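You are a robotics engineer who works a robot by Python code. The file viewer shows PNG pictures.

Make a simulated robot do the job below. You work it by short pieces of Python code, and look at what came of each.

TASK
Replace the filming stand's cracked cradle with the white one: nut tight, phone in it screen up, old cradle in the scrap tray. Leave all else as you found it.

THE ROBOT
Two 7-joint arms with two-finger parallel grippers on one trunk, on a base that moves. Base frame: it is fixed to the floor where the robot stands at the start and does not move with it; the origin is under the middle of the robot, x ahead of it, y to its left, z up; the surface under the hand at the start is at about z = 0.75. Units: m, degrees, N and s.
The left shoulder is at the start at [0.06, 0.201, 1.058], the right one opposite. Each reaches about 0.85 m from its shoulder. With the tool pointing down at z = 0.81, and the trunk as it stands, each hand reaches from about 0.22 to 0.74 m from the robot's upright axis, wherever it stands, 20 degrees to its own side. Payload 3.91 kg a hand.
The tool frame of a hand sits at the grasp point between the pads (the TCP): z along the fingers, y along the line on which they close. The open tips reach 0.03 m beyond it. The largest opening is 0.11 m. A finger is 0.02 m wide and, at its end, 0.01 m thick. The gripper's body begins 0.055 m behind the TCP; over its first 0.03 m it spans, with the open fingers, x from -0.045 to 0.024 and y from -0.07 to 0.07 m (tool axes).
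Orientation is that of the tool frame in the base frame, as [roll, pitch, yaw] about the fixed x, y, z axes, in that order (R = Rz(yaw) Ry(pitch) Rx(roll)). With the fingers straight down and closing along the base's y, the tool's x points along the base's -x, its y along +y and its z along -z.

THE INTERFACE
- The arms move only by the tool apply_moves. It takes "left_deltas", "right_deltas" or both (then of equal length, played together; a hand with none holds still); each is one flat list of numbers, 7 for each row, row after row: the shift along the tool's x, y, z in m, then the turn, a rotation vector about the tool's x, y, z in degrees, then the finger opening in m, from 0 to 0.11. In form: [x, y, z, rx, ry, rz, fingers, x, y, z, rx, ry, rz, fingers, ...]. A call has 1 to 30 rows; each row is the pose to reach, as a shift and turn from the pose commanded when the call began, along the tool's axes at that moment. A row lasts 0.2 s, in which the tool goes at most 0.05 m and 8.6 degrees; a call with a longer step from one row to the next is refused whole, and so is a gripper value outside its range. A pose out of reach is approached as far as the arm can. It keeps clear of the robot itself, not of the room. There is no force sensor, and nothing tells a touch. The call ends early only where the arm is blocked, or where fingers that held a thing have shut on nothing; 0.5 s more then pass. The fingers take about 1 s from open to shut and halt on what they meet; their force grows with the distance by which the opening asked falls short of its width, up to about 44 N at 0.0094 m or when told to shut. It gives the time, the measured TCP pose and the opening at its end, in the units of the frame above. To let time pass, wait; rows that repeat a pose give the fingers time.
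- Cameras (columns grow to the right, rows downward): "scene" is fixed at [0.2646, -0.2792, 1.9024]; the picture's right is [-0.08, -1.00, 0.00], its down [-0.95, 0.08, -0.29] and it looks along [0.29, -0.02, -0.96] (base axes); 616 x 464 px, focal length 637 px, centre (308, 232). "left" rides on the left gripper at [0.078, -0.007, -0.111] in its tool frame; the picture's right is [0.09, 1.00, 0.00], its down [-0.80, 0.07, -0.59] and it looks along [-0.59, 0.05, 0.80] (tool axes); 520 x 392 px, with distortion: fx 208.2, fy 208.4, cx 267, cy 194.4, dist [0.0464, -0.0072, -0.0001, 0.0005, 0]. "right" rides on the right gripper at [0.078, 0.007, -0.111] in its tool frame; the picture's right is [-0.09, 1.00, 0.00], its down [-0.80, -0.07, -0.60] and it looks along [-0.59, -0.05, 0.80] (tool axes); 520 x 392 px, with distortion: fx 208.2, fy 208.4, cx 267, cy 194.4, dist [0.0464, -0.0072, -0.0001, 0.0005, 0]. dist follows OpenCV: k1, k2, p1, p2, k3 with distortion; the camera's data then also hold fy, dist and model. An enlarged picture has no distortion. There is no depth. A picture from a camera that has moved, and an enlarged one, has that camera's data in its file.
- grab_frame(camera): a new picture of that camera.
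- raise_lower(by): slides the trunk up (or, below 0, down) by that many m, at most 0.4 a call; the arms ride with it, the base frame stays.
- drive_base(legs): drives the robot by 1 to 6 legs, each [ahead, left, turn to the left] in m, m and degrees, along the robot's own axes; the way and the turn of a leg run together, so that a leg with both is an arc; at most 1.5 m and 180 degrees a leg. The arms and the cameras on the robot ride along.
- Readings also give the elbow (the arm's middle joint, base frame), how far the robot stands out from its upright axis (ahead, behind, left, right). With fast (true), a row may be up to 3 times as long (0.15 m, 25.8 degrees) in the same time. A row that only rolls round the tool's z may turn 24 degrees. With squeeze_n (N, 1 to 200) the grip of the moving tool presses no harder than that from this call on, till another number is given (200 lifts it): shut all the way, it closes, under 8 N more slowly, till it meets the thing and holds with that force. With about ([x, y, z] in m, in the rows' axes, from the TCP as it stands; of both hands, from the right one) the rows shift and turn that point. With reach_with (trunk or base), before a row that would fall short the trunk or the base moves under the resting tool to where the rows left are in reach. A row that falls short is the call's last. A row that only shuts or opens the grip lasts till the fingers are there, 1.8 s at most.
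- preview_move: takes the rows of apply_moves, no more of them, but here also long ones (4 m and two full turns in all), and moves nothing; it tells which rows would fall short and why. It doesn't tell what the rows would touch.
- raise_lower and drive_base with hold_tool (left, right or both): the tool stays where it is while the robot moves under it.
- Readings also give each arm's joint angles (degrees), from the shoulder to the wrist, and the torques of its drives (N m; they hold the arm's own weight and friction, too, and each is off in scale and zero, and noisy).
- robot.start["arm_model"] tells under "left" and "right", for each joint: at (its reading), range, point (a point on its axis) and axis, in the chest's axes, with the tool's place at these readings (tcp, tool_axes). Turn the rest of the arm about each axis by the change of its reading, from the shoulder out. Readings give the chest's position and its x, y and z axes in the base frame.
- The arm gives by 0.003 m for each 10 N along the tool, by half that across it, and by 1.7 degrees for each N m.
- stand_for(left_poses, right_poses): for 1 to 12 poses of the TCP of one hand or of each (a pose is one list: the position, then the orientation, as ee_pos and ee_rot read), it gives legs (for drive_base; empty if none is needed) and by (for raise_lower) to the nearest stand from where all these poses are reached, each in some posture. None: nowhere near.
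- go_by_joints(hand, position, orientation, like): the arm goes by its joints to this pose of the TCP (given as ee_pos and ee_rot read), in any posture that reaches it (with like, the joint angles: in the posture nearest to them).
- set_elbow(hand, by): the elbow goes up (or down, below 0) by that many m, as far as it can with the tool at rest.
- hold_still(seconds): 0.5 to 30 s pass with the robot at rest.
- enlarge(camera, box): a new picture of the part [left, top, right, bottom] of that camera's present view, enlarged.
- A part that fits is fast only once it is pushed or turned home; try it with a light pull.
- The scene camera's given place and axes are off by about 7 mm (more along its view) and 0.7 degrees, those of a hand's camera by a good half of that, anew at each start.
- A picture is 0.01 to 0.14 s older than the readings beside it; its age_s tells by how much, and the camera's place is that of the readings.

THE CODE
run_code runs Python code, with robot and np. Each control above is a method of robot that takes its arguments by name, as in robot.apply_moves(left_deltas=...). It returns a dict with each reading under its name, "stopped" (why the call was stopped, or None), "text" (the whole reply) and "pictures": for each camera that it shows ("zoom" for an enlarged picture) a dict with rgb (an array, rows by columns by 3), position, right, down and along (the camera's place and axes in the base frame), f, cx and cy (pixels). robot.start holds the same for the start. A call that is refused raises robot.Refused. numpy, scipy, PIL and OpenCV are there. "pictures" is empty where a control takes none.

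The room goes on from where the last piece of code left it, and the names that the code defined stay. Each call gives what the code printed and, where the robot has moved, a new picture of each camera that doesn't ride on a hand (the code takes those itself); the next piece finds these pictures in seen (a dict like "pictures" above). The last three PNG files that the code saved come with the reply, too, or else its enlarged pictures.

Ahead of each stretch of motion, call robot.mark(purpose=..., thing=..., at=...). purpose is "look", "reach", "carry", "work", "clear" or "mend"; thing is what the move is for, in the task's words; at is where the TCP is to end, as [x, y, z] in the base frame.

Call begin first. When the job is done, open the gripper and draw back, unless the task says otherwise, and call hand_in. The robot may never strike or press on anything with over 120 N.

Request:
begin()

```text
The code runs in /workdir/runs/start0.
clock: 0.0
left_ee_pos: [0.3745, 0.0396, 1.2014]
left_ee_rot: [180.0, 0.0, 179.9]
left_gripper_width: 0.1096
left_joint angles: [-40.4, 18.3, 0.5, 80.6, -15.2, 94.4, 41.5]
left_joint torques: [-3.46, -6.65, 1.58, -8.64, 0.07, -0.04, 0.0]
left_elbow: [0.1395, 0.2485, 1.3826]
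right_ee_pos: [0.3854, -0.3274, 1.2579]
right_ee_rot: [179.9, -0.1, 180.0]
right_gripper_width: 0.1099
right_joint angles: [13.7, 4.6, 19.7, 69.2, -22.5, 107.3, -0.7]
right_joint torques: [-1.37, -6.84, 1.57, -5.91, 0.02, -0.09, -0.14]
right_elbow: [0.0863, -0.3203, 1.3722]
trunk travel left (down, up): [-0.502, 0.088]
robot x, y, heading: [-0.0023, -0.0005, 0.0]
stands out: [0.431, 0.287, 0.322, 0.397]
chest position: [0.0014, -0.0013, 1.0573]
chest axes: [[1.0, 0.0, -0.0013], [0.0, 1.0, 0.0006], [0.0013, -0.0006, 1.0]]
at 0 s; pictures: scene
```

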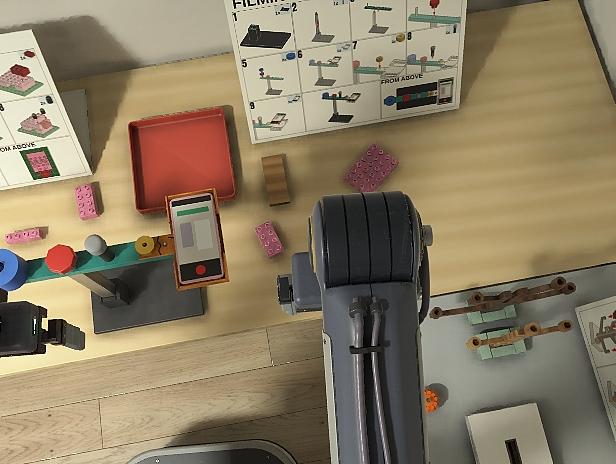

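```python
from PIL import Image
import os
print(robot.start.keys())
print(robot.start['arm_model'])
def sv(p,name,scale=1):
    im=Image.fromarray(np.asarray(p['rgb']).astype(np.uint8))
    if scale!=1: im=im.resize((int(im.width*scale),int(im.height*scale)),Image.LANCZOS)
    im.save(name)
r=robot.enlarge(camera='scene',box=[220,0,480,150]); sv(r['pictures']['zoom'],'sheet.png'); print(r['text'])
pl=robot.grab_frame(camera='left')['pictures']['left']; sv(pl,'l.png',2)
pr=robot.grab_frame(camera='right')['pictures']['right']; sv(pr,'r.png',2)
print({k:v for k,v in pl.items() if k!='rgb'})
```

```text
dict_keys(['stopped', 'text', 'clock', 'left_ee_pos', 'left_ee_rot', 'left_gripper_width', 'left_joint angles', 'left_joint torques', 'left_elbow', 'right_ee_pos', 'right_ee_rot', 'right_gripper_width', 'right_joint angles', 'right_joint torques', 'right_elbow', 'trunk travel left (down, up)', 'robot x, y, heading', 'stands out', 'chest position', 'chest axes', 'pictures', 'arm_model'])
{'left': {'at': [-40.39, 18.25, 0.53, 80.65, -15.24, 94.38, 41.52], 'range': [[-129.0, 129.0], [-84.0, 118.0], [-147.0, 147.0], [2.0, 152.0], [-164.0, 164.0], [-115.0, 115.0], [-172.0, 172.0]], 'point': [[0.0588, 0.1468, -0.151], [0.0586, 0.202, 0.0002], [0.0827, 0.2158, 0.0977], [0.1388, 0.2479, 0.3253], [0.2133, 0.1819, 0.3331], [0.3717, 0.0416, 0.3496], [0.3718, 0.0416, 0.2796]], 'axis': [[-0.0012, 0.3435, 0.9392], [0.6484, 0.7153, -0.2607], [-0.2373, -0.1355, -0.9619], [0.655, 0.7089, -0.2615], [-0.7464, 0.6609, -0.0779], [0.6629, 0.7487, 0.0006], [-0.0015, 0.0006, 1.0]], 'slides': [False, False, False, False, False, False, False], 'tcp': [0.372, 0.0415, 0.1446], 'tool_axes': [[-1.0, 0.0, -0.0015], [0.0, 1.0, -0.0006], [0.0015, -0.0006, -1.0]]}, 'right': {'at': [13.74, 4.57, 19.68, 69.24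, -22.51, 107.26, -0.69], 'range': [[-129.0, 129.0], [-84.0, 118.0], [-147.0, 147.0], [2.0, 152.0], [-164.0, 164.0], [-115.0, 115.0], [-172.0, 172.0]], 'point': [[0.0588, -0.1457, -0.1508], [0.0586, -0.2008, 0.0004], [0.0663, -0.2372, 0.0947], [0.0844, -0.3221, 0.3148], [0.1796, -0.3233, 0.3446], [0.3821, -0.3258, 0.4079], [0.3822, -0.3258, 0.3379]], 'axis': [[0.0012, 0.3423, -0.9396], [0.2371, 0.9127, 0.3328], [0.0762, -0.359, 0.9302], [-0.1029, 0.9251, 0.3655], [0.9544, -0.0117, 0.2983], [0.0122, 0.9999, 0.0001], [0.0016, 0.0001, -1.0]], 'slides': [False, False, False, False, False, False, False], 'tcp': [0.3825, -0.3257, 0.2029], 'tool_axes': [[-1.0, 0.0001, -0.0016], [0.0001, 1.0, 0.0001], [0.0016, 0.0001, -1.0]]}}
2.37 times; it has an f, cx and cy of its own
{'position': array([0.2965, 0.032 , 1.312 ]), 'right': array([-8.830e-02,  9.961e-01,  1.000e-04]), 'down': array([0.8014, 0.071 , 0.5938]), 'along': array([ 0.5915,  0.0525, -0.8046]), 'f': 208.2, 'cx': 267.0, 'cy': 194.4, 'fy': 208.4, 'dist': array([ 0.0464, -0.0072, -0.0001,  0.0005,  0.    ]), 'model': 'radial', 'age_s': 0.111}
at 0 s; pictures: sheet.png, l.png, r.png
```

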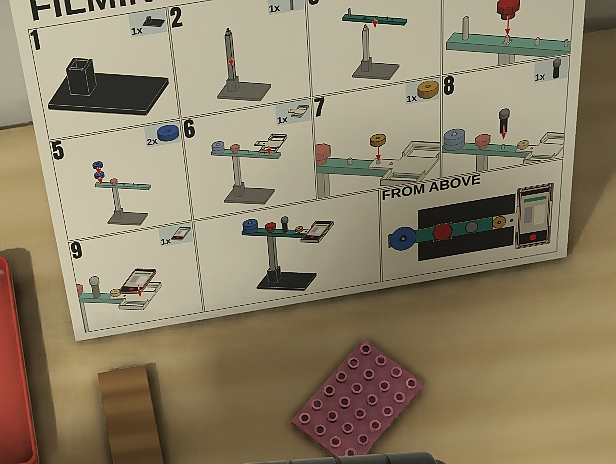

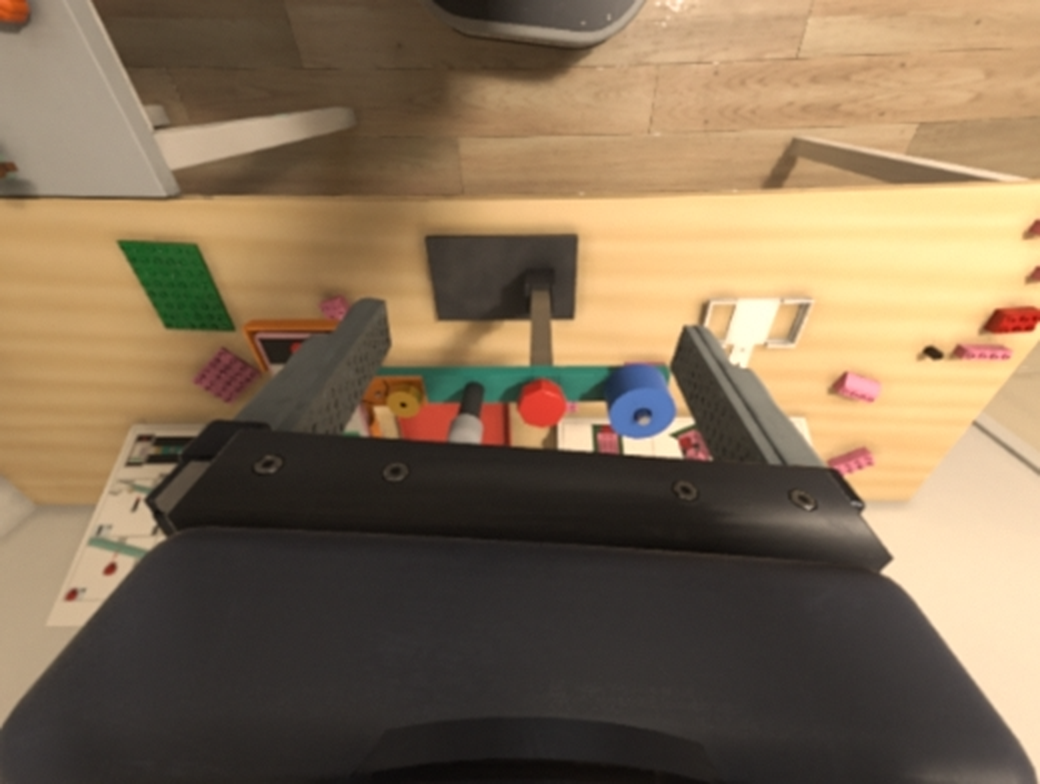

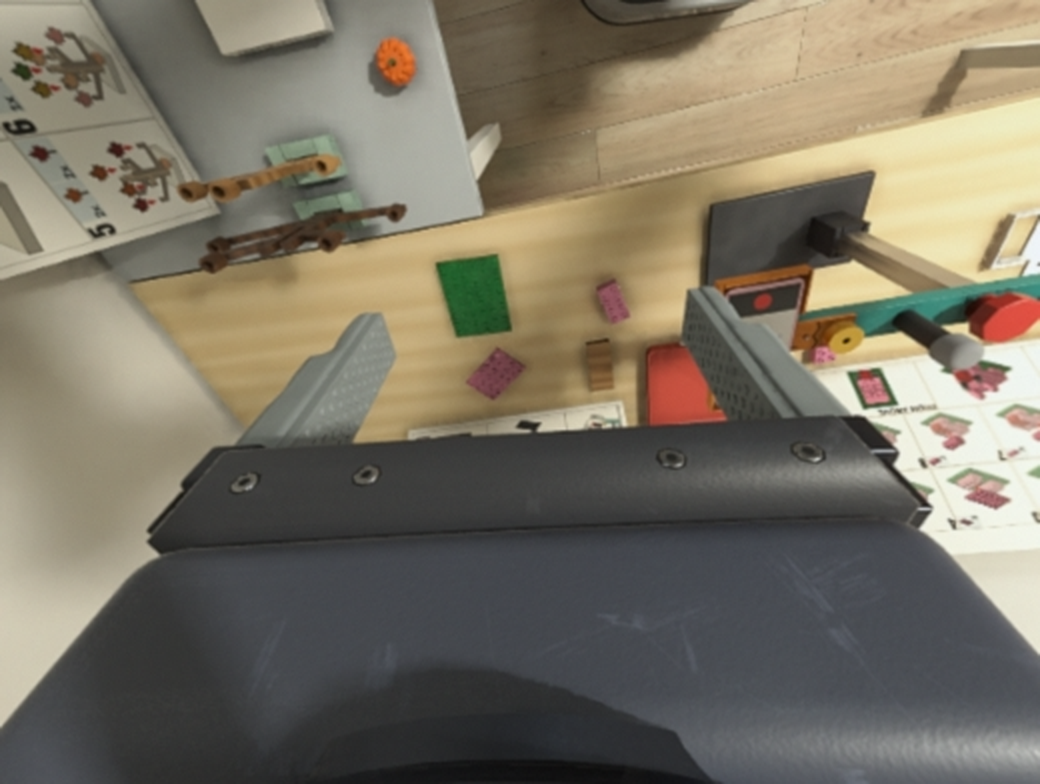

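```python
def zoom(cam,box,name,scale=1.6):
    r=robot.enlarge(camera=cam,box=box); p=r['pictures']['zoom']; sv(p,name,scale); return p
z1=zoom('scene',[295,35,415,95],'z1.png',2)
z2=zoom('scene',[370,20,473,115],'z2.png',2)
z3=zoom('scene',[125,180,245,295],'z3.png',2)
```

```text
at 0 s; pictures: z1.png, z2.png, z3.png
```

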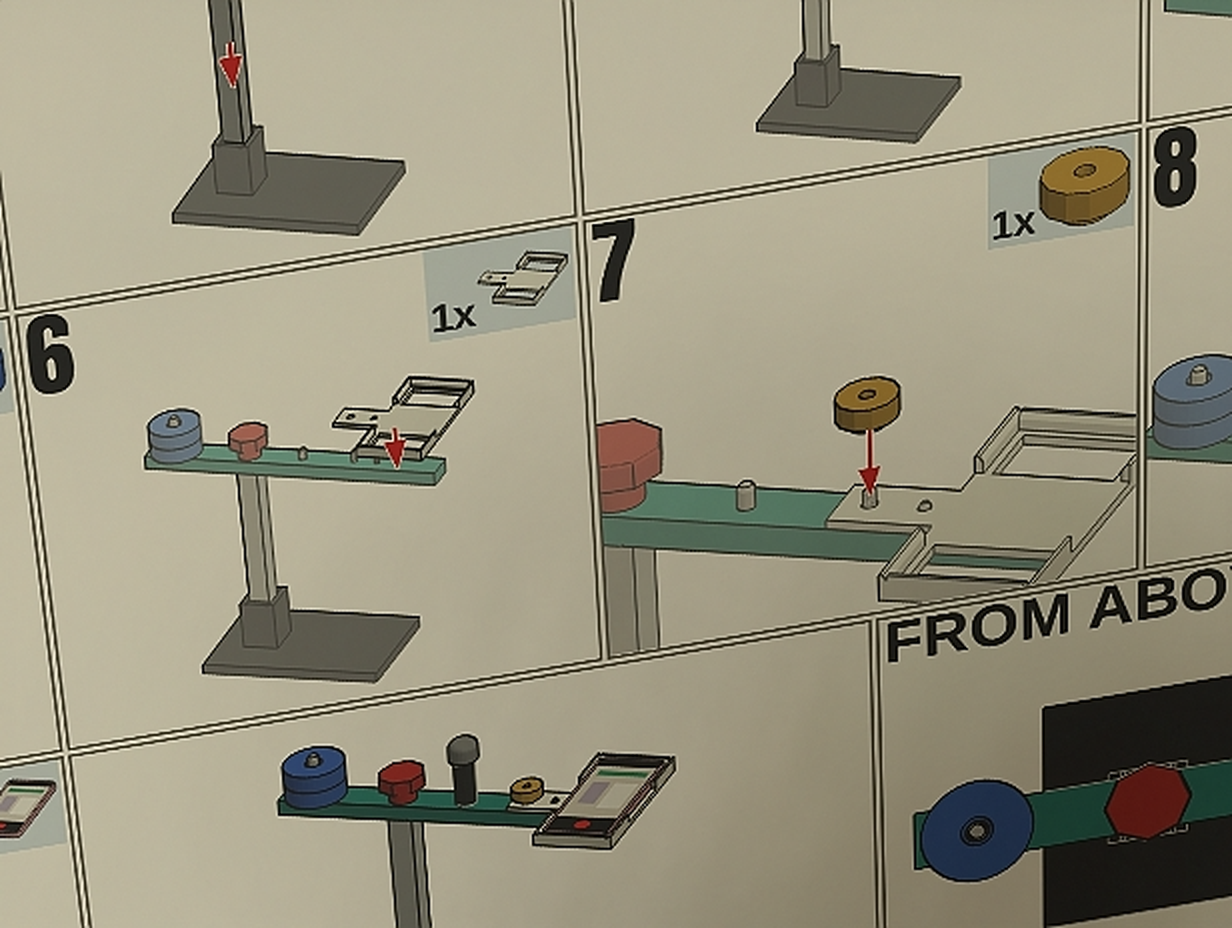

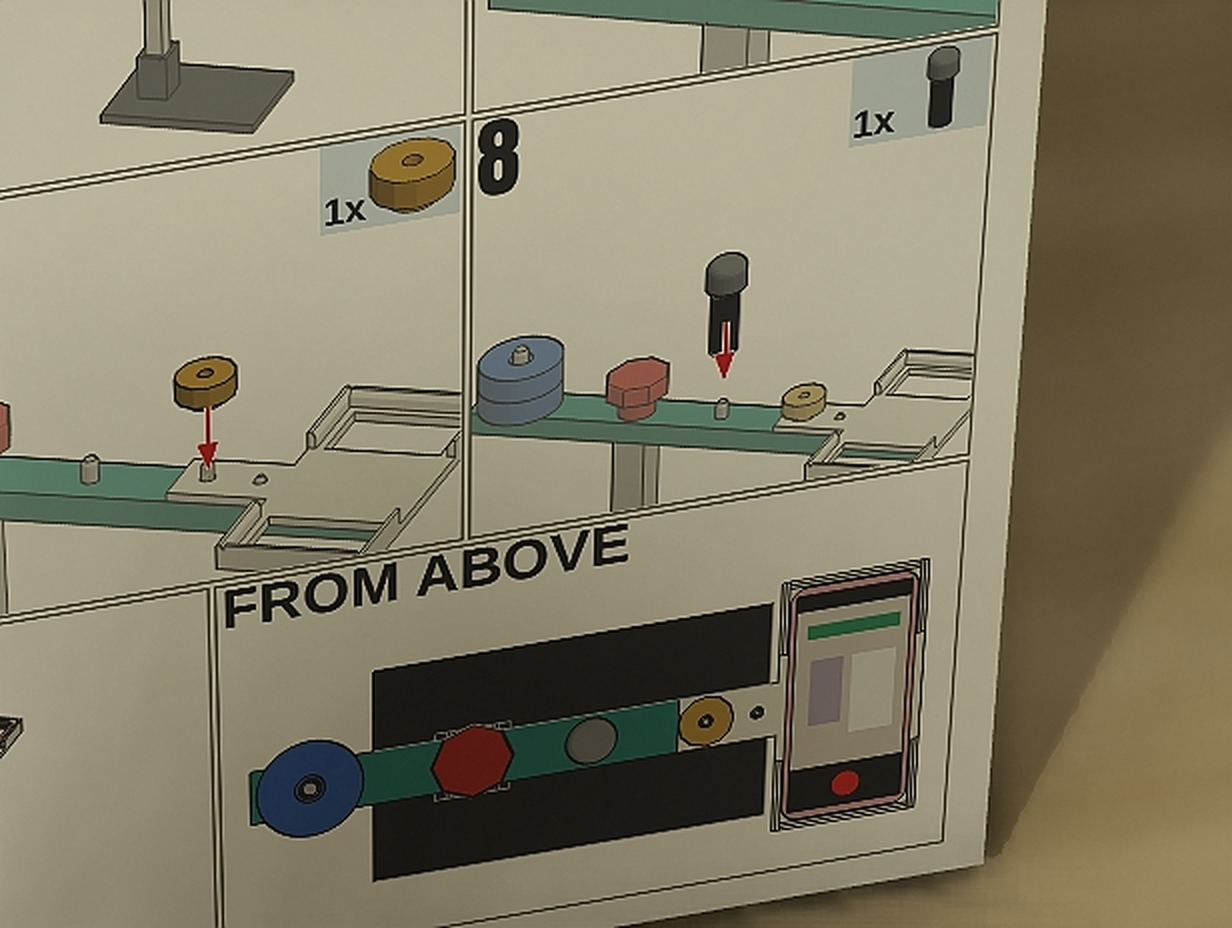

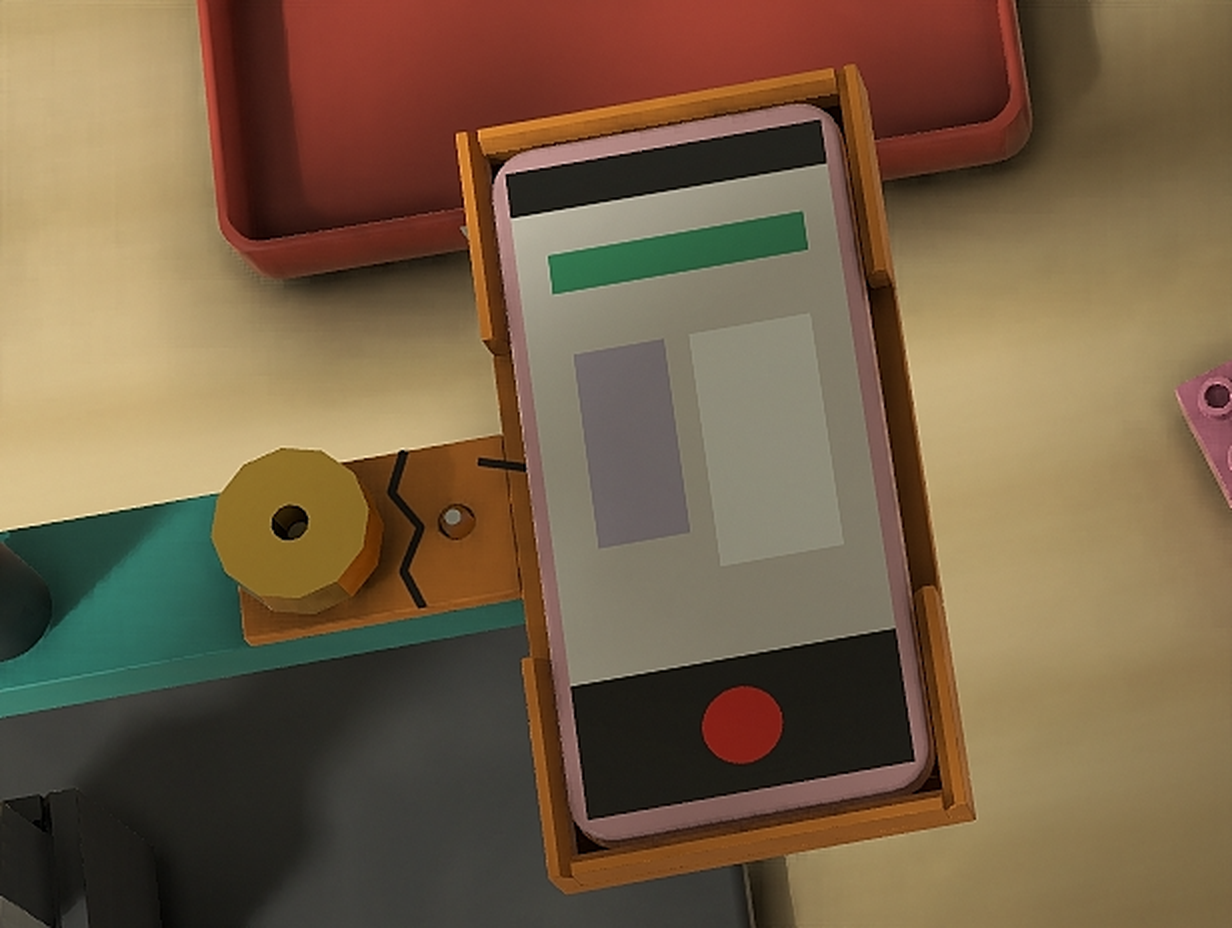

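```python
z4=zoom('scene',[0,200,215,362],'z1.png',2)
z5=zoom('left',[335,130,425,198],'z2.png',2)
z6=zoom('right',[330,70,520,213],'z3.png',2)
```

```text
at 0 s; pictures: z1.png, z2.png, z3.png
```

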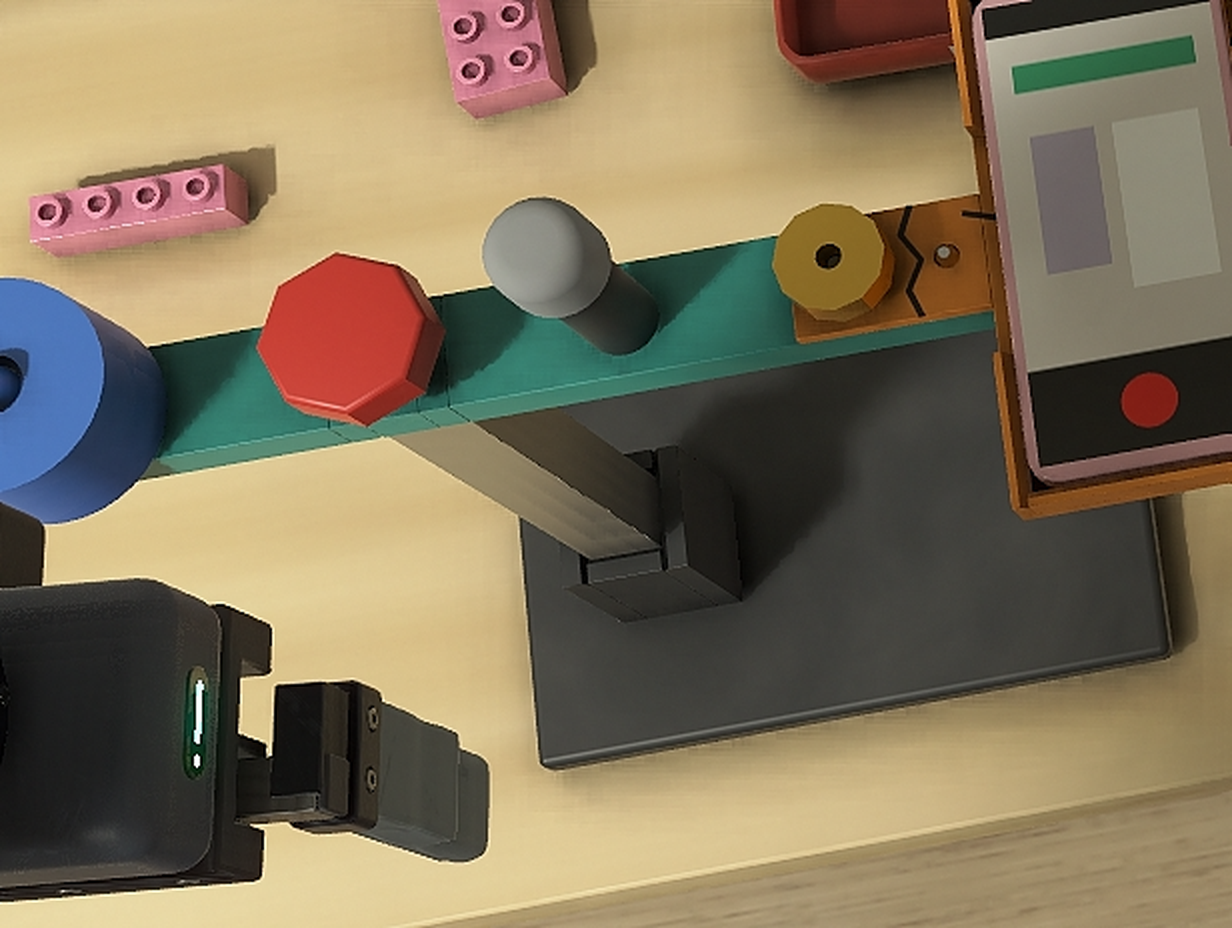

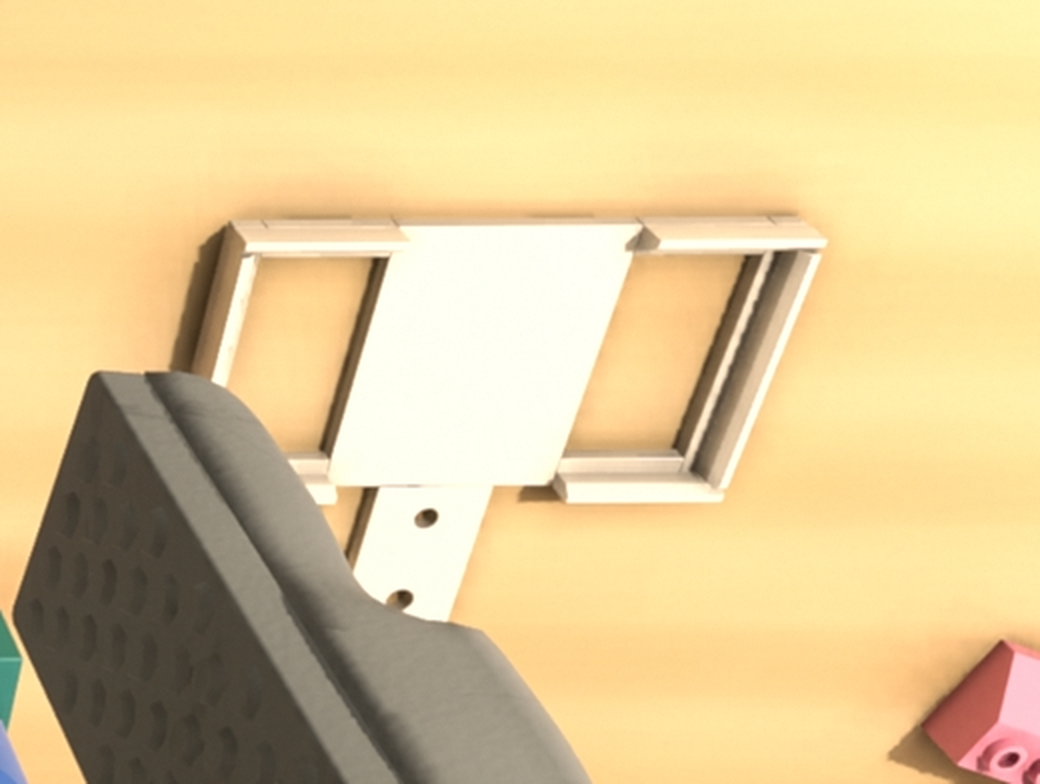

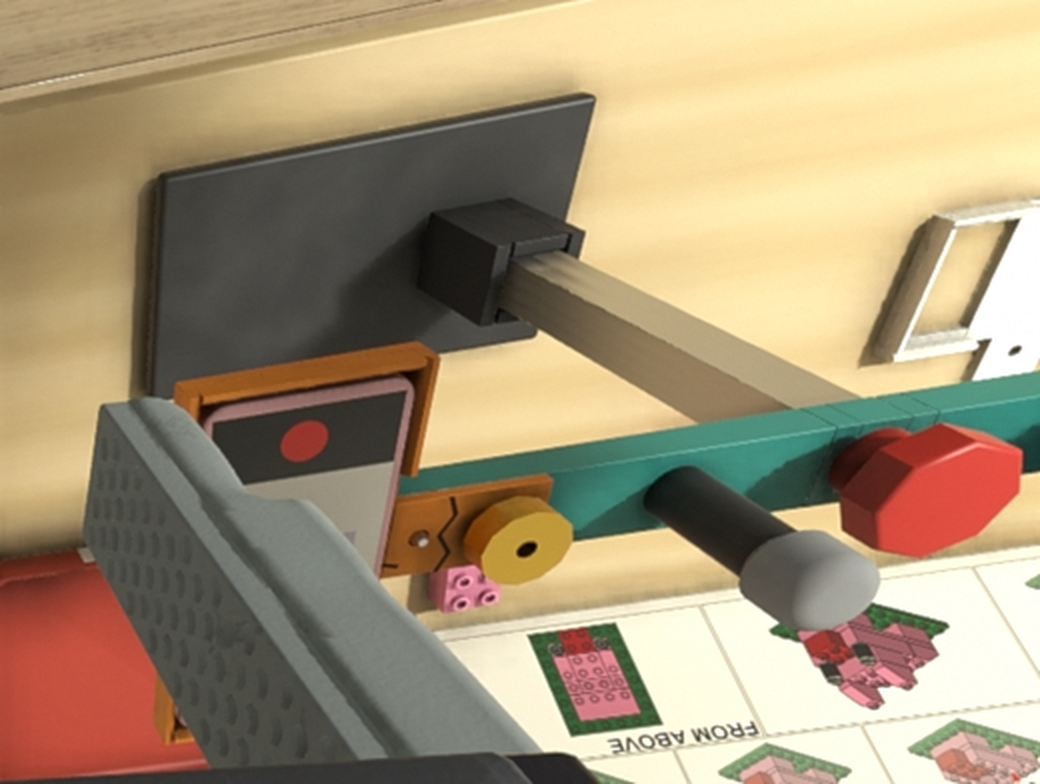

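```python
z7=zoom('left',[110,100,350,280],'z1.png',2)
z8=zoom('scene',[110,90,330,255],'z2.png',2)
z9=zoom('scene',[225,0,400,135],'z3.png',2)
```

```text
at 0 s; pictures: z1.png, z2.png, z3.png
```

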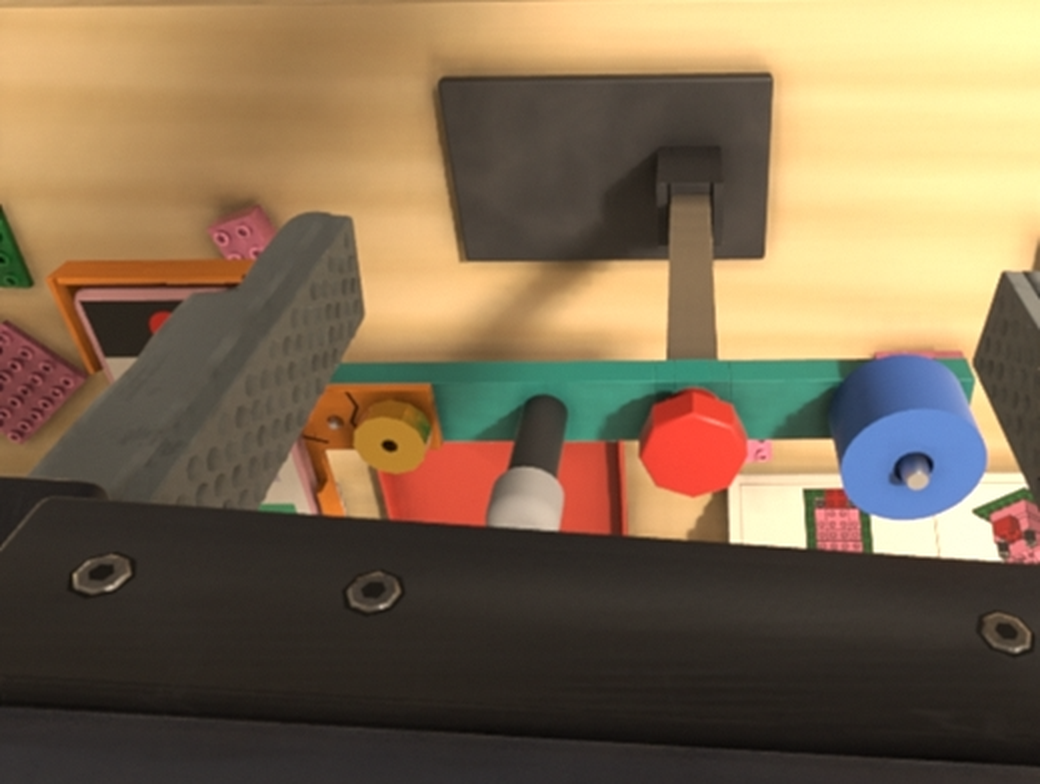

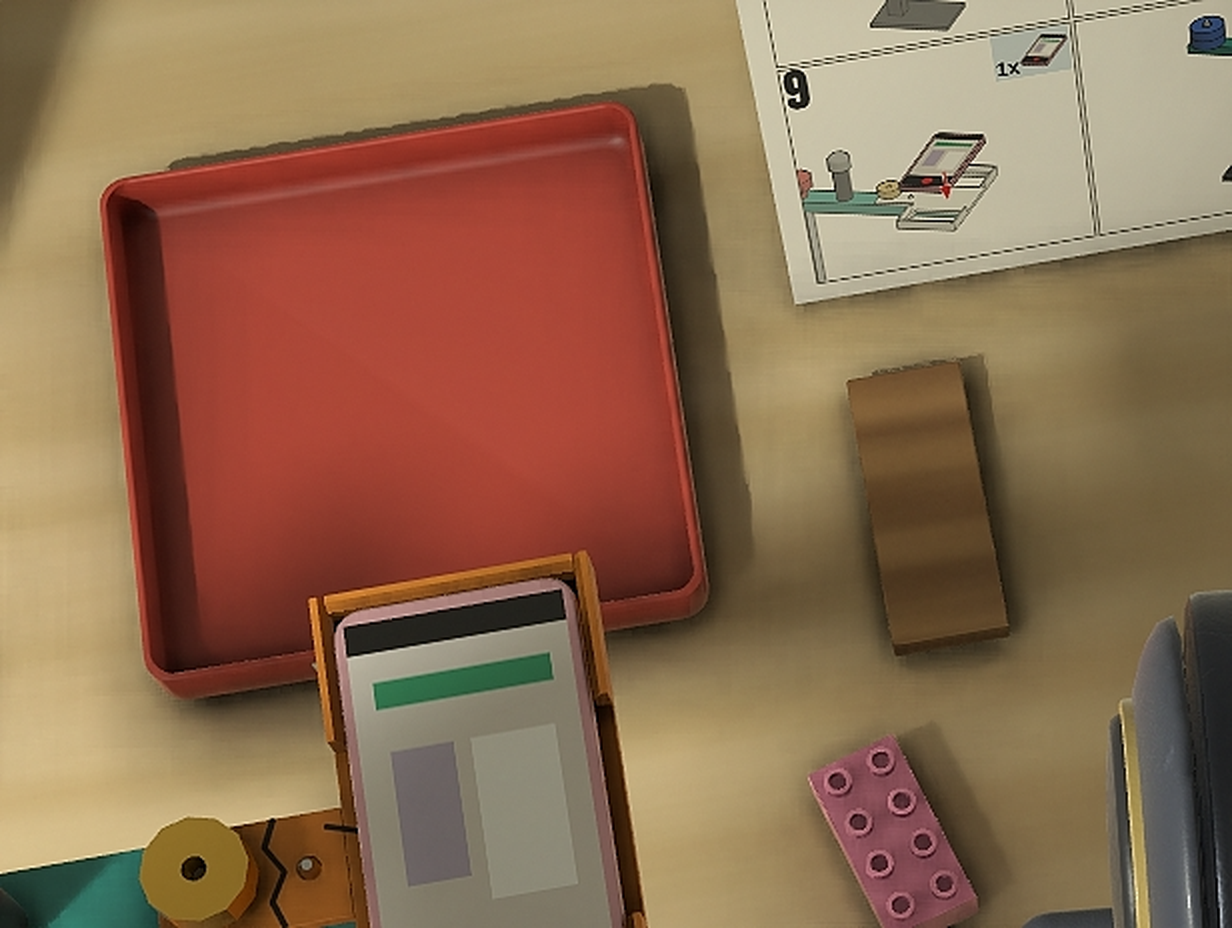

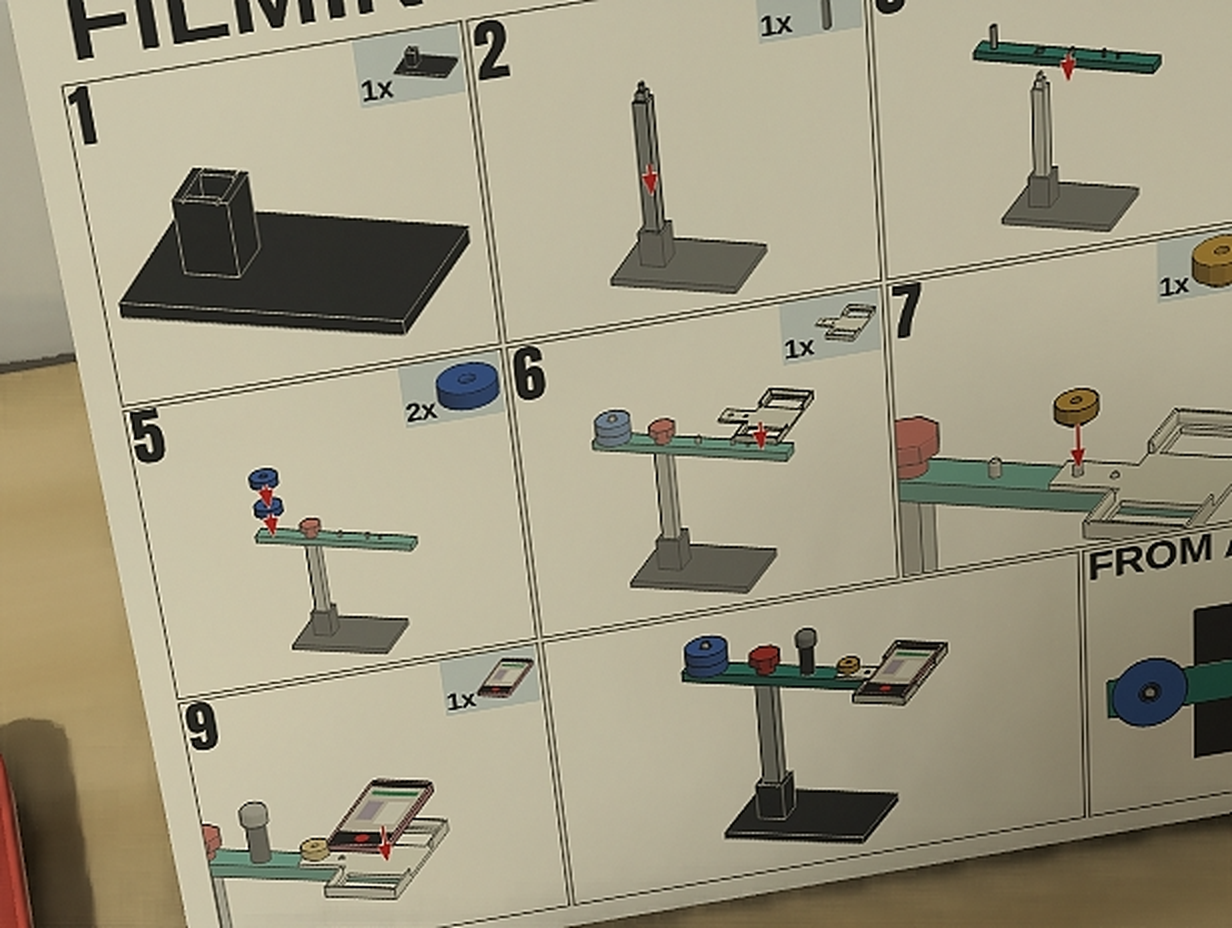

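```python
import cv2
from scipy.spatial.transform import Rotation as Rot
np.set_printoptions(precision=4,suppress=True,linewidth=150)
def ray(p,u,v,s=2):
    u/=s; v/=s
    x=(u-p['cx'])/p['f']; y=(v-p['cy'])/p.get('fy',p['f'])
    if p.get('dist') is not None and np.any(p['dist']):
        K=np.array([[p['f'],0,p['cx']],[0,p.get('fy',p['f']),p['cy']],[0,0,1]])
        x,y=cv2.undistortPoints(np.array([[[u,v]]],float),K,np.array(p['dist']))[0,0]
    d=x*np.array(p['right'])+y*np.array(p['down'])+np.array(p['along'])
    return np.array(p['position']),d/np.linalg.norm(d)
def onz(p,u,v,z,s=2):
    o,d=ray(p,u,v,s); return o+d*(z-o[2])/d[2]
def tri(*obs):
    A=np.zeros((3,3));b=np.zeros(3);rs=[ray(*o) for o in obs]
    for o,d in rs:
        M=np.eye(3)-np.outer(d,d);A+=M;b+=M@o
    X=np.linalg.solve(A,b)
    return X,np.array([np.linalg.norm(np.cross(X-o,d)) for o,d in rs])
def proj(p,X,s=2):
    d=np.array(X)-p['position'];x=d@p['right']/(d@p['along']);y=d@p['down']/(d@p['along'])
    if p.get('dist') is not None and np.any(p['dist']):
        k1,k2,p1,p2,k3=p['dist'];r2=x*x+y*y;g=1+k1*r2+k2*r2*r2
        x,y=x*g+2*p1*x*y+p2*(r2+2*x*x),y*g+p1*(r2+2*y*y)+2*p2*x*y
    return np.array([(x*p['f']+p['cx'])*s,(y*p.get('fy',p['f'])+p['cy'])*s])
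for z in (z3,z5,z6,z7): print({k:v for k,v in z.items() if k!='rgb'})
pts={'nut':[(z3,290,522),(z7,389,445),(z6,527,549)],
'pin':[(z3,452,516),(z7,333,423),(z6,423,540)],
'red':[(z4,338,337),(z7,693,455),(z6,932,502)],
'base_nl':[(z4,541,765),(z7,771,76),(z6,594,96)],
'base_nr':[(z4,1168,648),(z7,441,79),(z6,160,178)],
'cr_nr':[(z3,966,806),(z7,52,276),(z6,177,387)],
'tab_n':[(z3,245,638),(z7,433,388),(z6,552,482)],
'rec':[(z3,742,725),(z6,304,440)],
}
for k,o in pts.items():
    print(k,*tri(*o))
    if len(o)==3: print('   ',tri(o[0],o[1])[0],tri(o[0],o[2])[0],tri(o[1],o[2])[0])
```

```text
{'position': array([ 0.2646, -0.2792,  1.9024]), 'right': array([-0.0823, -0.9966,  0.    ]), 'down': array([-0.9546,  0.0788, -0.2874]), 'along': array([ 0.2864, -0.0236, -0.9578]), 'f': 2571.8, 'cx': 804.3, 'cy': 209.8, 'age_s': 0.107}
{'position': array([0.2965, 0.032 , 1.312 ]), 'right': array([-0.0883,  0.9961,  0.0001]), 'down': array([0.8014, 0.071 , 0.5938]), 'along': array([ 0.5915,  0.0525, -0.8046]), 'f': 1212.0, 'cx': -385.0, 'cy': 370.9, 'age_s': 0.111}
{'position': array([ 0.3073, -0.3199,  1.3705]), 'right': array([0.0888, 0.996 , 0.0006]), 'down': array([ 0.8024, -0.0719,  0.5924]), 'along': array([ 0.5902, -0.0521, -0.8057]), 'f': 580.5, 'cx': -161.8, 'cy': 339.9, 'age_s': 0.135}
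{'position': array([0.2965, 0.032 , 1.312 ]), 'right': array([-0.0883,  0.9961,  0.0001]), 'down': array([0.8014, 0.071 , 0.5938]), 'along': array([ 0.5915,  0.0525, -0.8046]), 'f': 457.8, 'cx': 338.2, 'cy': 205.2, 'age_s': 0.111}
nut [ 0.524  -0.0622  1.0367] [0.0071 0.0037 0.0041]
    [ 0.53   -0.0641  1.0262] [ 0.516  -0.0717  1.053 ] [ 0.5233 -0.0581  1.038 ]
pin [ 0.5268 -0.0876  1.0222] [0.0069 0.0032 0.0044]
    [ 0.5328 -0.0902  1.0118] [ 0.5186 -0.0962  1.0394] [ 0.5256 -0.0837  1.0241]
red [0.5113 0.0532 1.0455] [0.0059 0.0043 0.0019]
    [0.5154 0.0543 1.0375] [0.5062 0.0432 1.0562] [0.5128 0.0574 1.0446]
base_nl [0.4476 0.0942 0.7724] [0.0094 0.0064 0.0036]
    [0.4597 0.1042 0.7202] [0.4397 0.073  0.8083] [0.4487 0.1006 0.7697]
base_nr [ 0.4715 -0.0973  0.7539] [0.0095 0.0045 0.0061]
    [ 0.4794 -0.1011  0.7249] [ 0.4566 -0.1152  0.8162] [ 0.4707 -0.0925  0.7585]
cr_nr [ 0.4674 -0.1779  1.0201] [0.0051 0.004  0.0048]
    [ 0.4714 -0.1811  1.0147] [ 0.461  -0.1823  1.0334] [ 0.4664 -0.1746  1.022 ]
tab_n [ 0.5092 -0.0488  1.0184] [0.0078 0.0042 0.0043]
    [ 0.5157 -0.0505  1.0049] [ 0.5003 -0.0608  1.039 ] [ 0.5089 -0.0444  1.0196]
rec [ 0.4755 -0.1465  1.0463] [0.0035 0.0035]
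at 0 s; pictures: none, as the robot has not moved
```

```python
from PIL import ImageDraw
def zc(cam,u,v,k=6):
    W,H=(616,464) if cam=='scene' else (520,392)
    w,h=W/k,H/k
    l=min(max(u-w/2,0),W-w); t=min(max(v-h/2,0),H-h)
    p=robot.enlarge(camera=cam,box=[int(round(l)),int(round(t)),int(round(l+w)),int(round(t+h))])['pictures']['zoom']
    p['cam']=cam
    return p
for z,c in ((z3,'scene'),(z4,'scene'),(z8,'scene'),(z5,'left'),(z7,'left'),(z6,'right'),(pl,'left'),(pr,'right')): z['cam']=c
def tile(ps,name,s=1.5):
    ims=[Image.fromarray(np.asarray(p['rgb']).astype(np.uint8)) for p in ps]
    ims=[i.resize((int(i.width*s),int(i.height*s)),Image.LANCZOS) for i in ims]
    w=max(i.width for i in ims);h=max(i.height for i in ims)
    o=Image.new('RGB',(w*2,h*((len(ims)+1)//2)))
    for n,i in enumerate(ims): o.paste(i,((n%2)*w,(n//2)*h))
    o.save(name)
fl1=zc('left',180,170);fl2=zc('left',352,180);fr1=zc('right',180,175);fr2=zc('right',358,165)
tile([fl1,fl2,fr1,fr2],'z1.png',1.5)
a1=zc('right',290,170,3); sv(a1,'z2.png',2)
a2=zc('scene',320,195,3.5); sv(a2,'z3.png',2)
```

```text
at 0 s; pictures: z1.png, z2.png, z3.png
```

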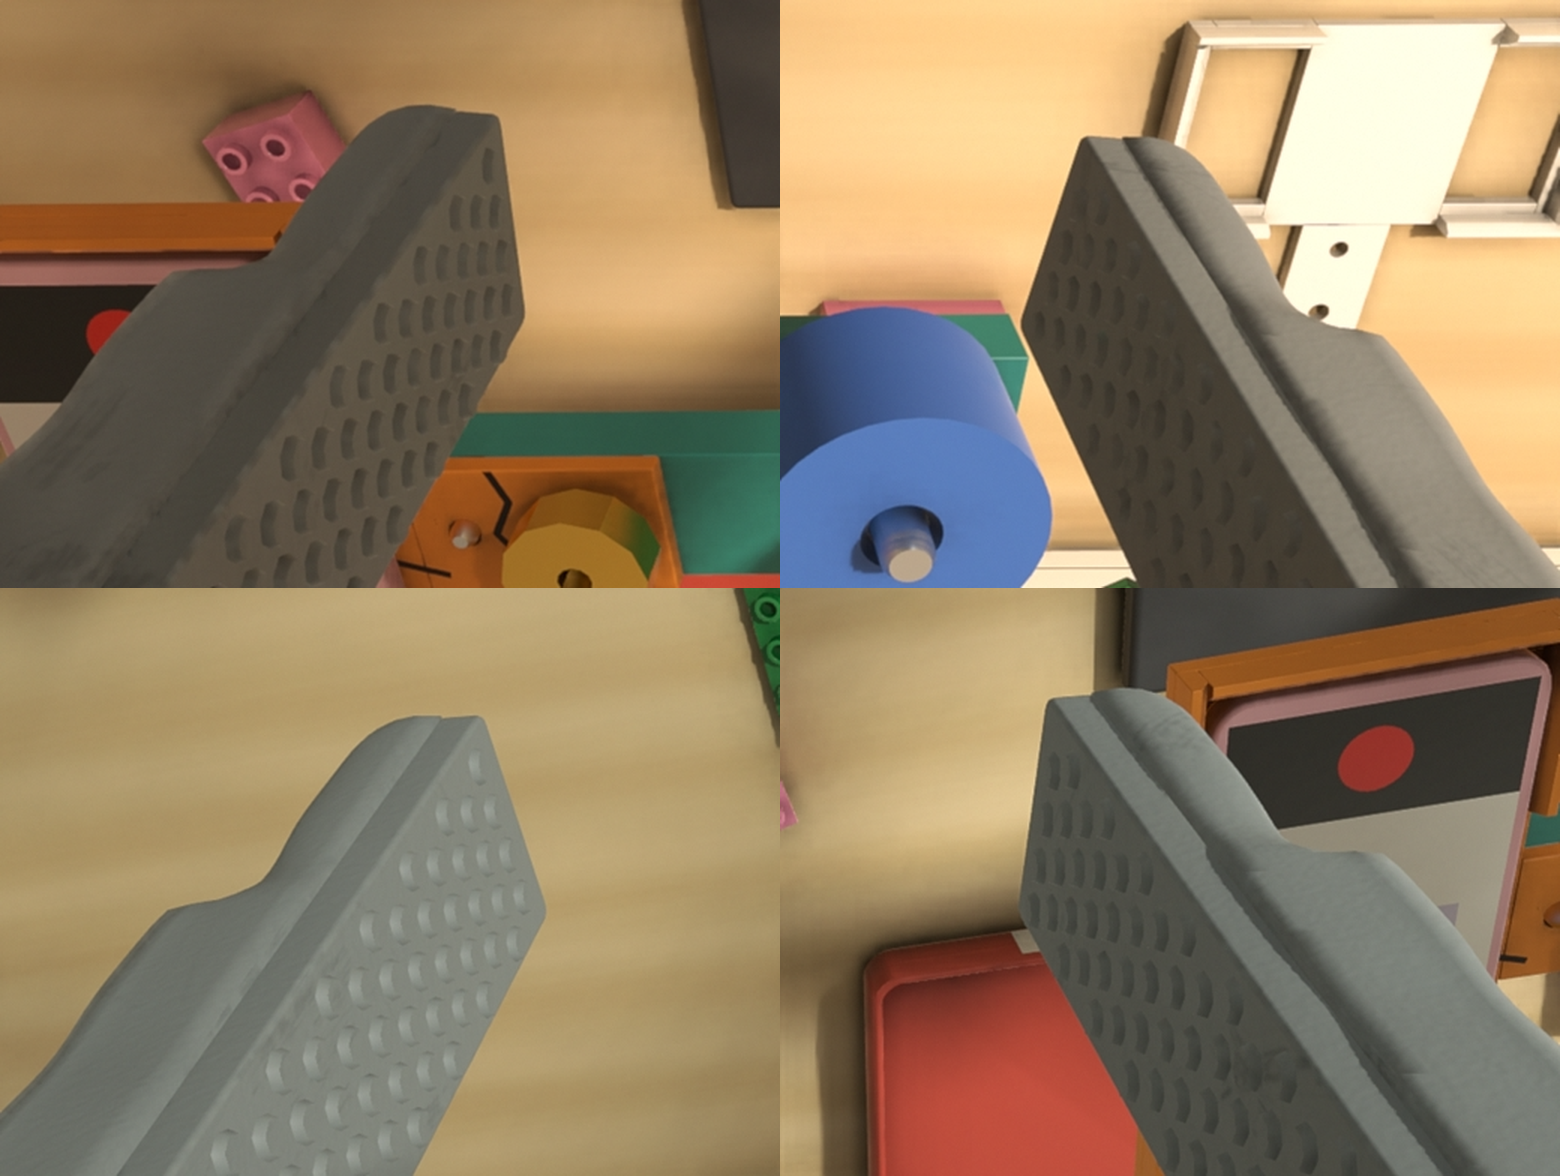

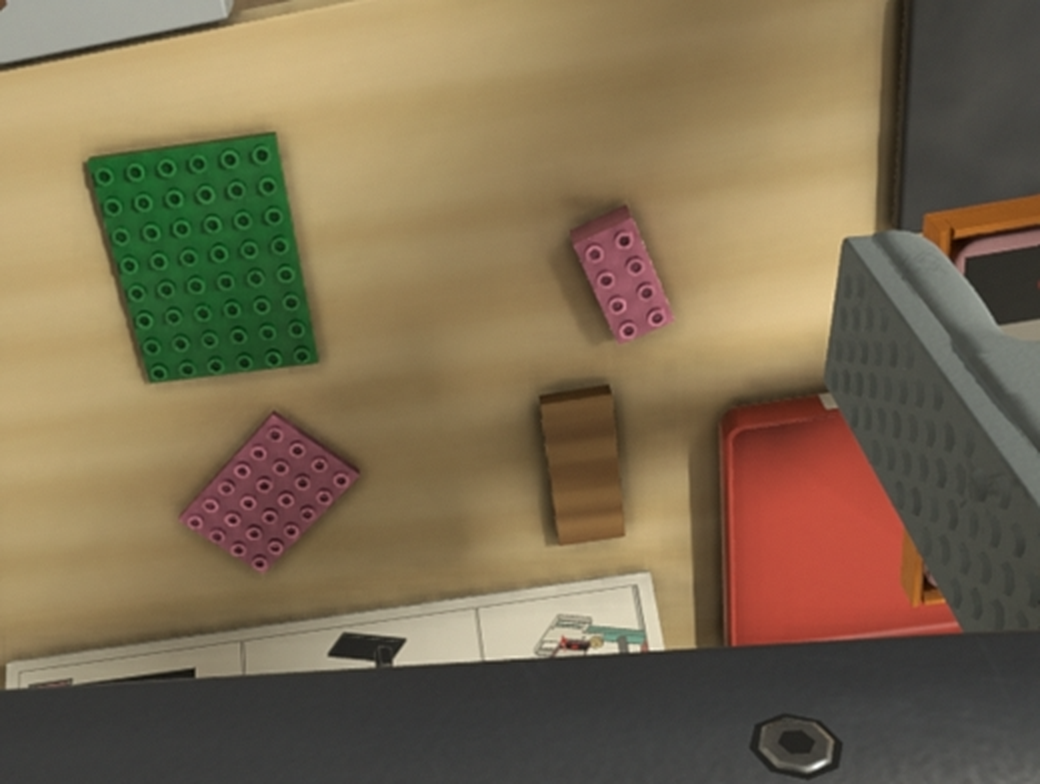

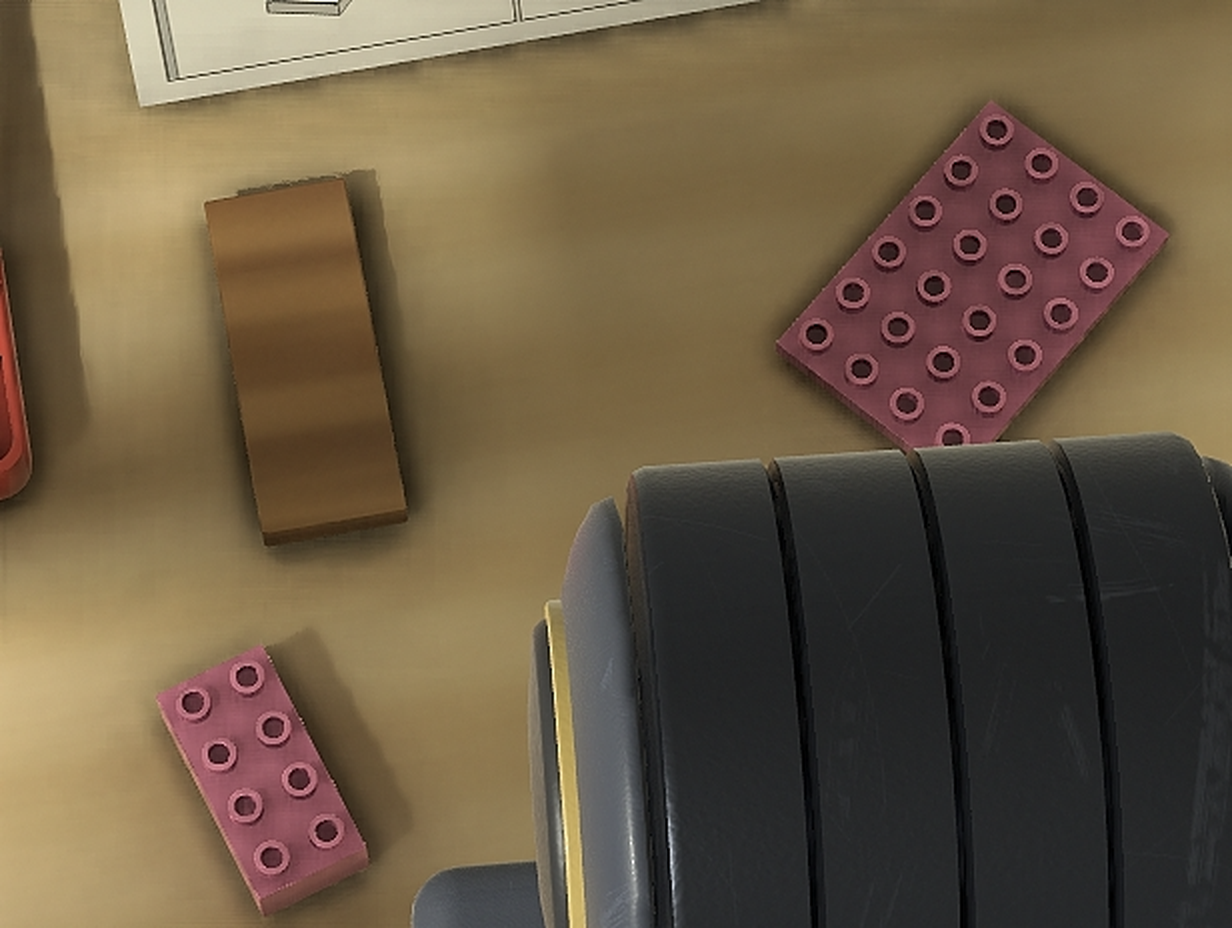

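```python
from scipy.optimize import least_squares
ST=dict(robot.start)
def pose(h,st=None):
    st=st or ST
    return np.array(st[h+'_ee_pos'],float),Rot.from_euler('xyz',st[h+'_ee_rot'],degrees=True).as_matrix()
CAL={c:np.zeros(6) for c in ('scene','left','right')}
def cor(p,cal=None):
    c=(cal or CAL)[p['cam']]
    R=np.array([p['right'],p['down'],p['along']]).T
    q=dict(p); q['position']=np.array(p['position'])+R@c[:3]
    R=R@Rot.from_rotvec(c[3:]).as_matrix()
    q['right'],q['down'],q['along']=R.T
    return q
OBS={}  # name -> list of (pic,u,v,s)
def add(n,p,u,v,s=2): OBS.setdefault(n,[]).append((p,u,v,s))
for k,o in pts.items():
    if k=='red': continue
    for x in o: add(k,*x)
add('l1',a2,271,857);add('l1',a1,624,241);add('l1',fl1,275,147,1.5)
add('l2',a2,326,831);add('l2',a1,594,254);add('l2',fl1,232,159,1.5)
add('l3',a2,193,703);add('l3',a1,658,318)
add('l4',a2,246,677);add('l4',a1,627,331)
add('p1',a2,996,129);add('p1',a1,259,564)
add('p2',a2,1132,231);add('p2',a1,195,523)
add('p3',a2,816,333);add('p3',a1,341,481)
add('b1',a2,205,203);add('b1',a1,624,536)
add('b2',a2,344,179);add('b2',a1,558,543)
add('b3',a2,407,509);add('b3',a1,540,403)
add('b4',a2,264,533);add('b4',a1,611,393)
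add('sh',a2,141,106);add('sh',a1,650,573)
FING=[]
def addf(h,p,sx,sy,u,v,s,st=None):
    st=st or ST
    FING.append((p,pose(h,st),sx,sy*st[h+'_gripper_width']/2,u,v,s))
addf('left',fl1,1,-1,498,115,1.5);addf('left',fl1,-1,-1,525,318,1.5);addf('left',fl2,1,1,304,137,1.5);addf('left',fl2,-1,1,240,326,1.5)
addf('right',fr1,1,-1,483,128,1.5);addf('right',fr1,-1,-1,546,325,1.5);addf('right',fr2,1,1,268,111,1.5);addf('right',fr2,-1,1,239,322,1.5)
P={}
def ba(verbose=True,fw=0.0015):
    global CAL,P,FP
    names=[n for n in OBS if len(OBS[n])>=2]
    x0=np.concatenate([CAL['scene'],CAL['left'],CAL['right'],[0.01,0.03,0]]+[tri(*[(cor(p),u,v,s) for p,u,v,s in OBS[n]])[0] for n in names])
    def res(x,lab=None):
        cal={'scene':x[:6],'left':x[6:12],'right':x[12:18]}
        r=[x[:3]/[.005,.005,.008],x[3:6]/np.radians(.6),x[6:9]/.003,x[9:12]/np.radians(.35),x[12:15]/.003,x[15:18]/np.radians(.35),(x[18:21]-[.01,.03,0])/[.001,.0007,.0005]]
        cache={}
        def C(p):
            if id(p) not in cache: cache[id(p)]=cor(p,cal)
            return cache[id(p)]
        for i,n in enumerate(names):
            X=x[21+3*i:24+3*i]
            for p,u,v,s in OBS[n]:
                e=(proj(C(p),X,s)-[u,v])/s/p['f']/(0.0004 if p['cam']=='scene' else 0.0015); r.append(e)
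                if lab is not None: lab.append((n,p['cam'],e))
        for p,(t,R),sx,y,u,v,s in FING:
            e=(proj(C(p),t+R@[sx*x[18],y+np.sign(y)*x[20],x[19]],s)-[u,v])/s/p['f']/fw; r.append(e)
            if lab is not None: lab.append(('fing',p['cam'],e))
        return np.concatenate(r)
    o=least_squares(res,x0,loss='soft_l1',f_scale=2,x_scale=0.001);x=o.x
    CAL={'scene':x[:6],'left':x[6:12],'right':x[12:18]};FP=x[18:21]
    sd=np.sqrt(np.diag(np.linalg.inv(o.jac.T@o.jac)))
    for i,n in enumerate(names):
        P[n]=x[21+3*i:24+3*i]
        if verbose: print(n,P[n],sd[21+3*i:24+3*i])
    for c in CAL: print(c,CAL[c][:3],np.degrees(CAL[c][3:]))
    print('finger',FP,'cost',o.cost)
    lab=[];res(x,lab)
    print([(n,c,np.round(e,1).tolist()) for n,c,e in lab if np.abs(e).max()>1.8])
ba()
r=robot.preview_move(right_deltas=[-0.14,0.18,0.1,0,0,0,0.09]);print(r)
```

```text
nut [ 0.5276 -0.0598  1.0328] [0.0015 0.001  0.0023]
pin [ 0.5302 -0.0856  1.0189] [0.0015 0.001  0.0024]
base_nl [0.4531 0.1027 0.7547] [0.0025 0.0023 0.0066]
base_nr [ 0.475  -0.0951  0.7479] [0.0023 0.0016 0.0055]
cr_nr [ 0.4693 -0.1763  1.0196] [0.0013 0.0011 0.0025]
tab_n [ 0.5126 -0.0464  1.0138] [0.0016 0.001  0.0025]
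rec [ 0.4859 -0.1375  1.025 ] [0.0014 0.0012 0.0027]
l1 [ 0.5778 -0.2258  0.7658] [0.0028 0.0018 0.0055]
l2 [ 0.584  -0.2408  0.7648] [0.0028 0.0019 0.0056]
l3 [ 0.6206 -0.2079  0.7705] [0.0035 0.0019 0.0074]
l4 [ 0.6277 -0.2225  0.7678] [0.0036 0.002  0.0076]
p1 [ 0.7755 -0.4421  0.7554] [0.0049 0.0032 0.0075]
p2 [ 0.7414 -0.4764  0.7554] [0.0046 0.0034 0.0076]
p3 [ 0.7182 -0.3855  0.7558] [0.0045 0.0028 0.0078]
b1 [ 0.7715 -0.219   0.7563] [0.0048 0.0023 0.0075]
b2 [ 0.7782 -0.2581  0.7502] [0.0049 0.0024 0.0077]
b3 [ 0.6772 -0.2686  0.7527] [0.0041 0.0022 0.0079]
b4 [ 0.6727 -0.2291  0.755 ] [0.004  0.0021 0.0077]
sh [ 0.8042 -0.2023  0.7531] [0.0051 0.0023 0.0076]
scene [ 0.0047  0.0041 -0.0067] [ 0.3678 -0.6925  0.0626]
left [ 0.0005  0.0004 -0.0001] [ 0.1485 -0.0765  0.0398]
right [0.0006 0.0026 0.0047] [-0.0037 -0.3094 -0.3149]
finger [0.0096 0.03   0.0002] cost 22.718299895576855
[('cr_nr', 'left', [0.4, -2.6]), ('cr_nr', 'right', [2.9, 3.9]), ('tab_n', 'right', [-0.6, -1.9])]
{'stopped': None, 'text': 'every row is in reach', 'every row is in reach': '', 'pictures': {}}
at 0 s; pictures: scene
```

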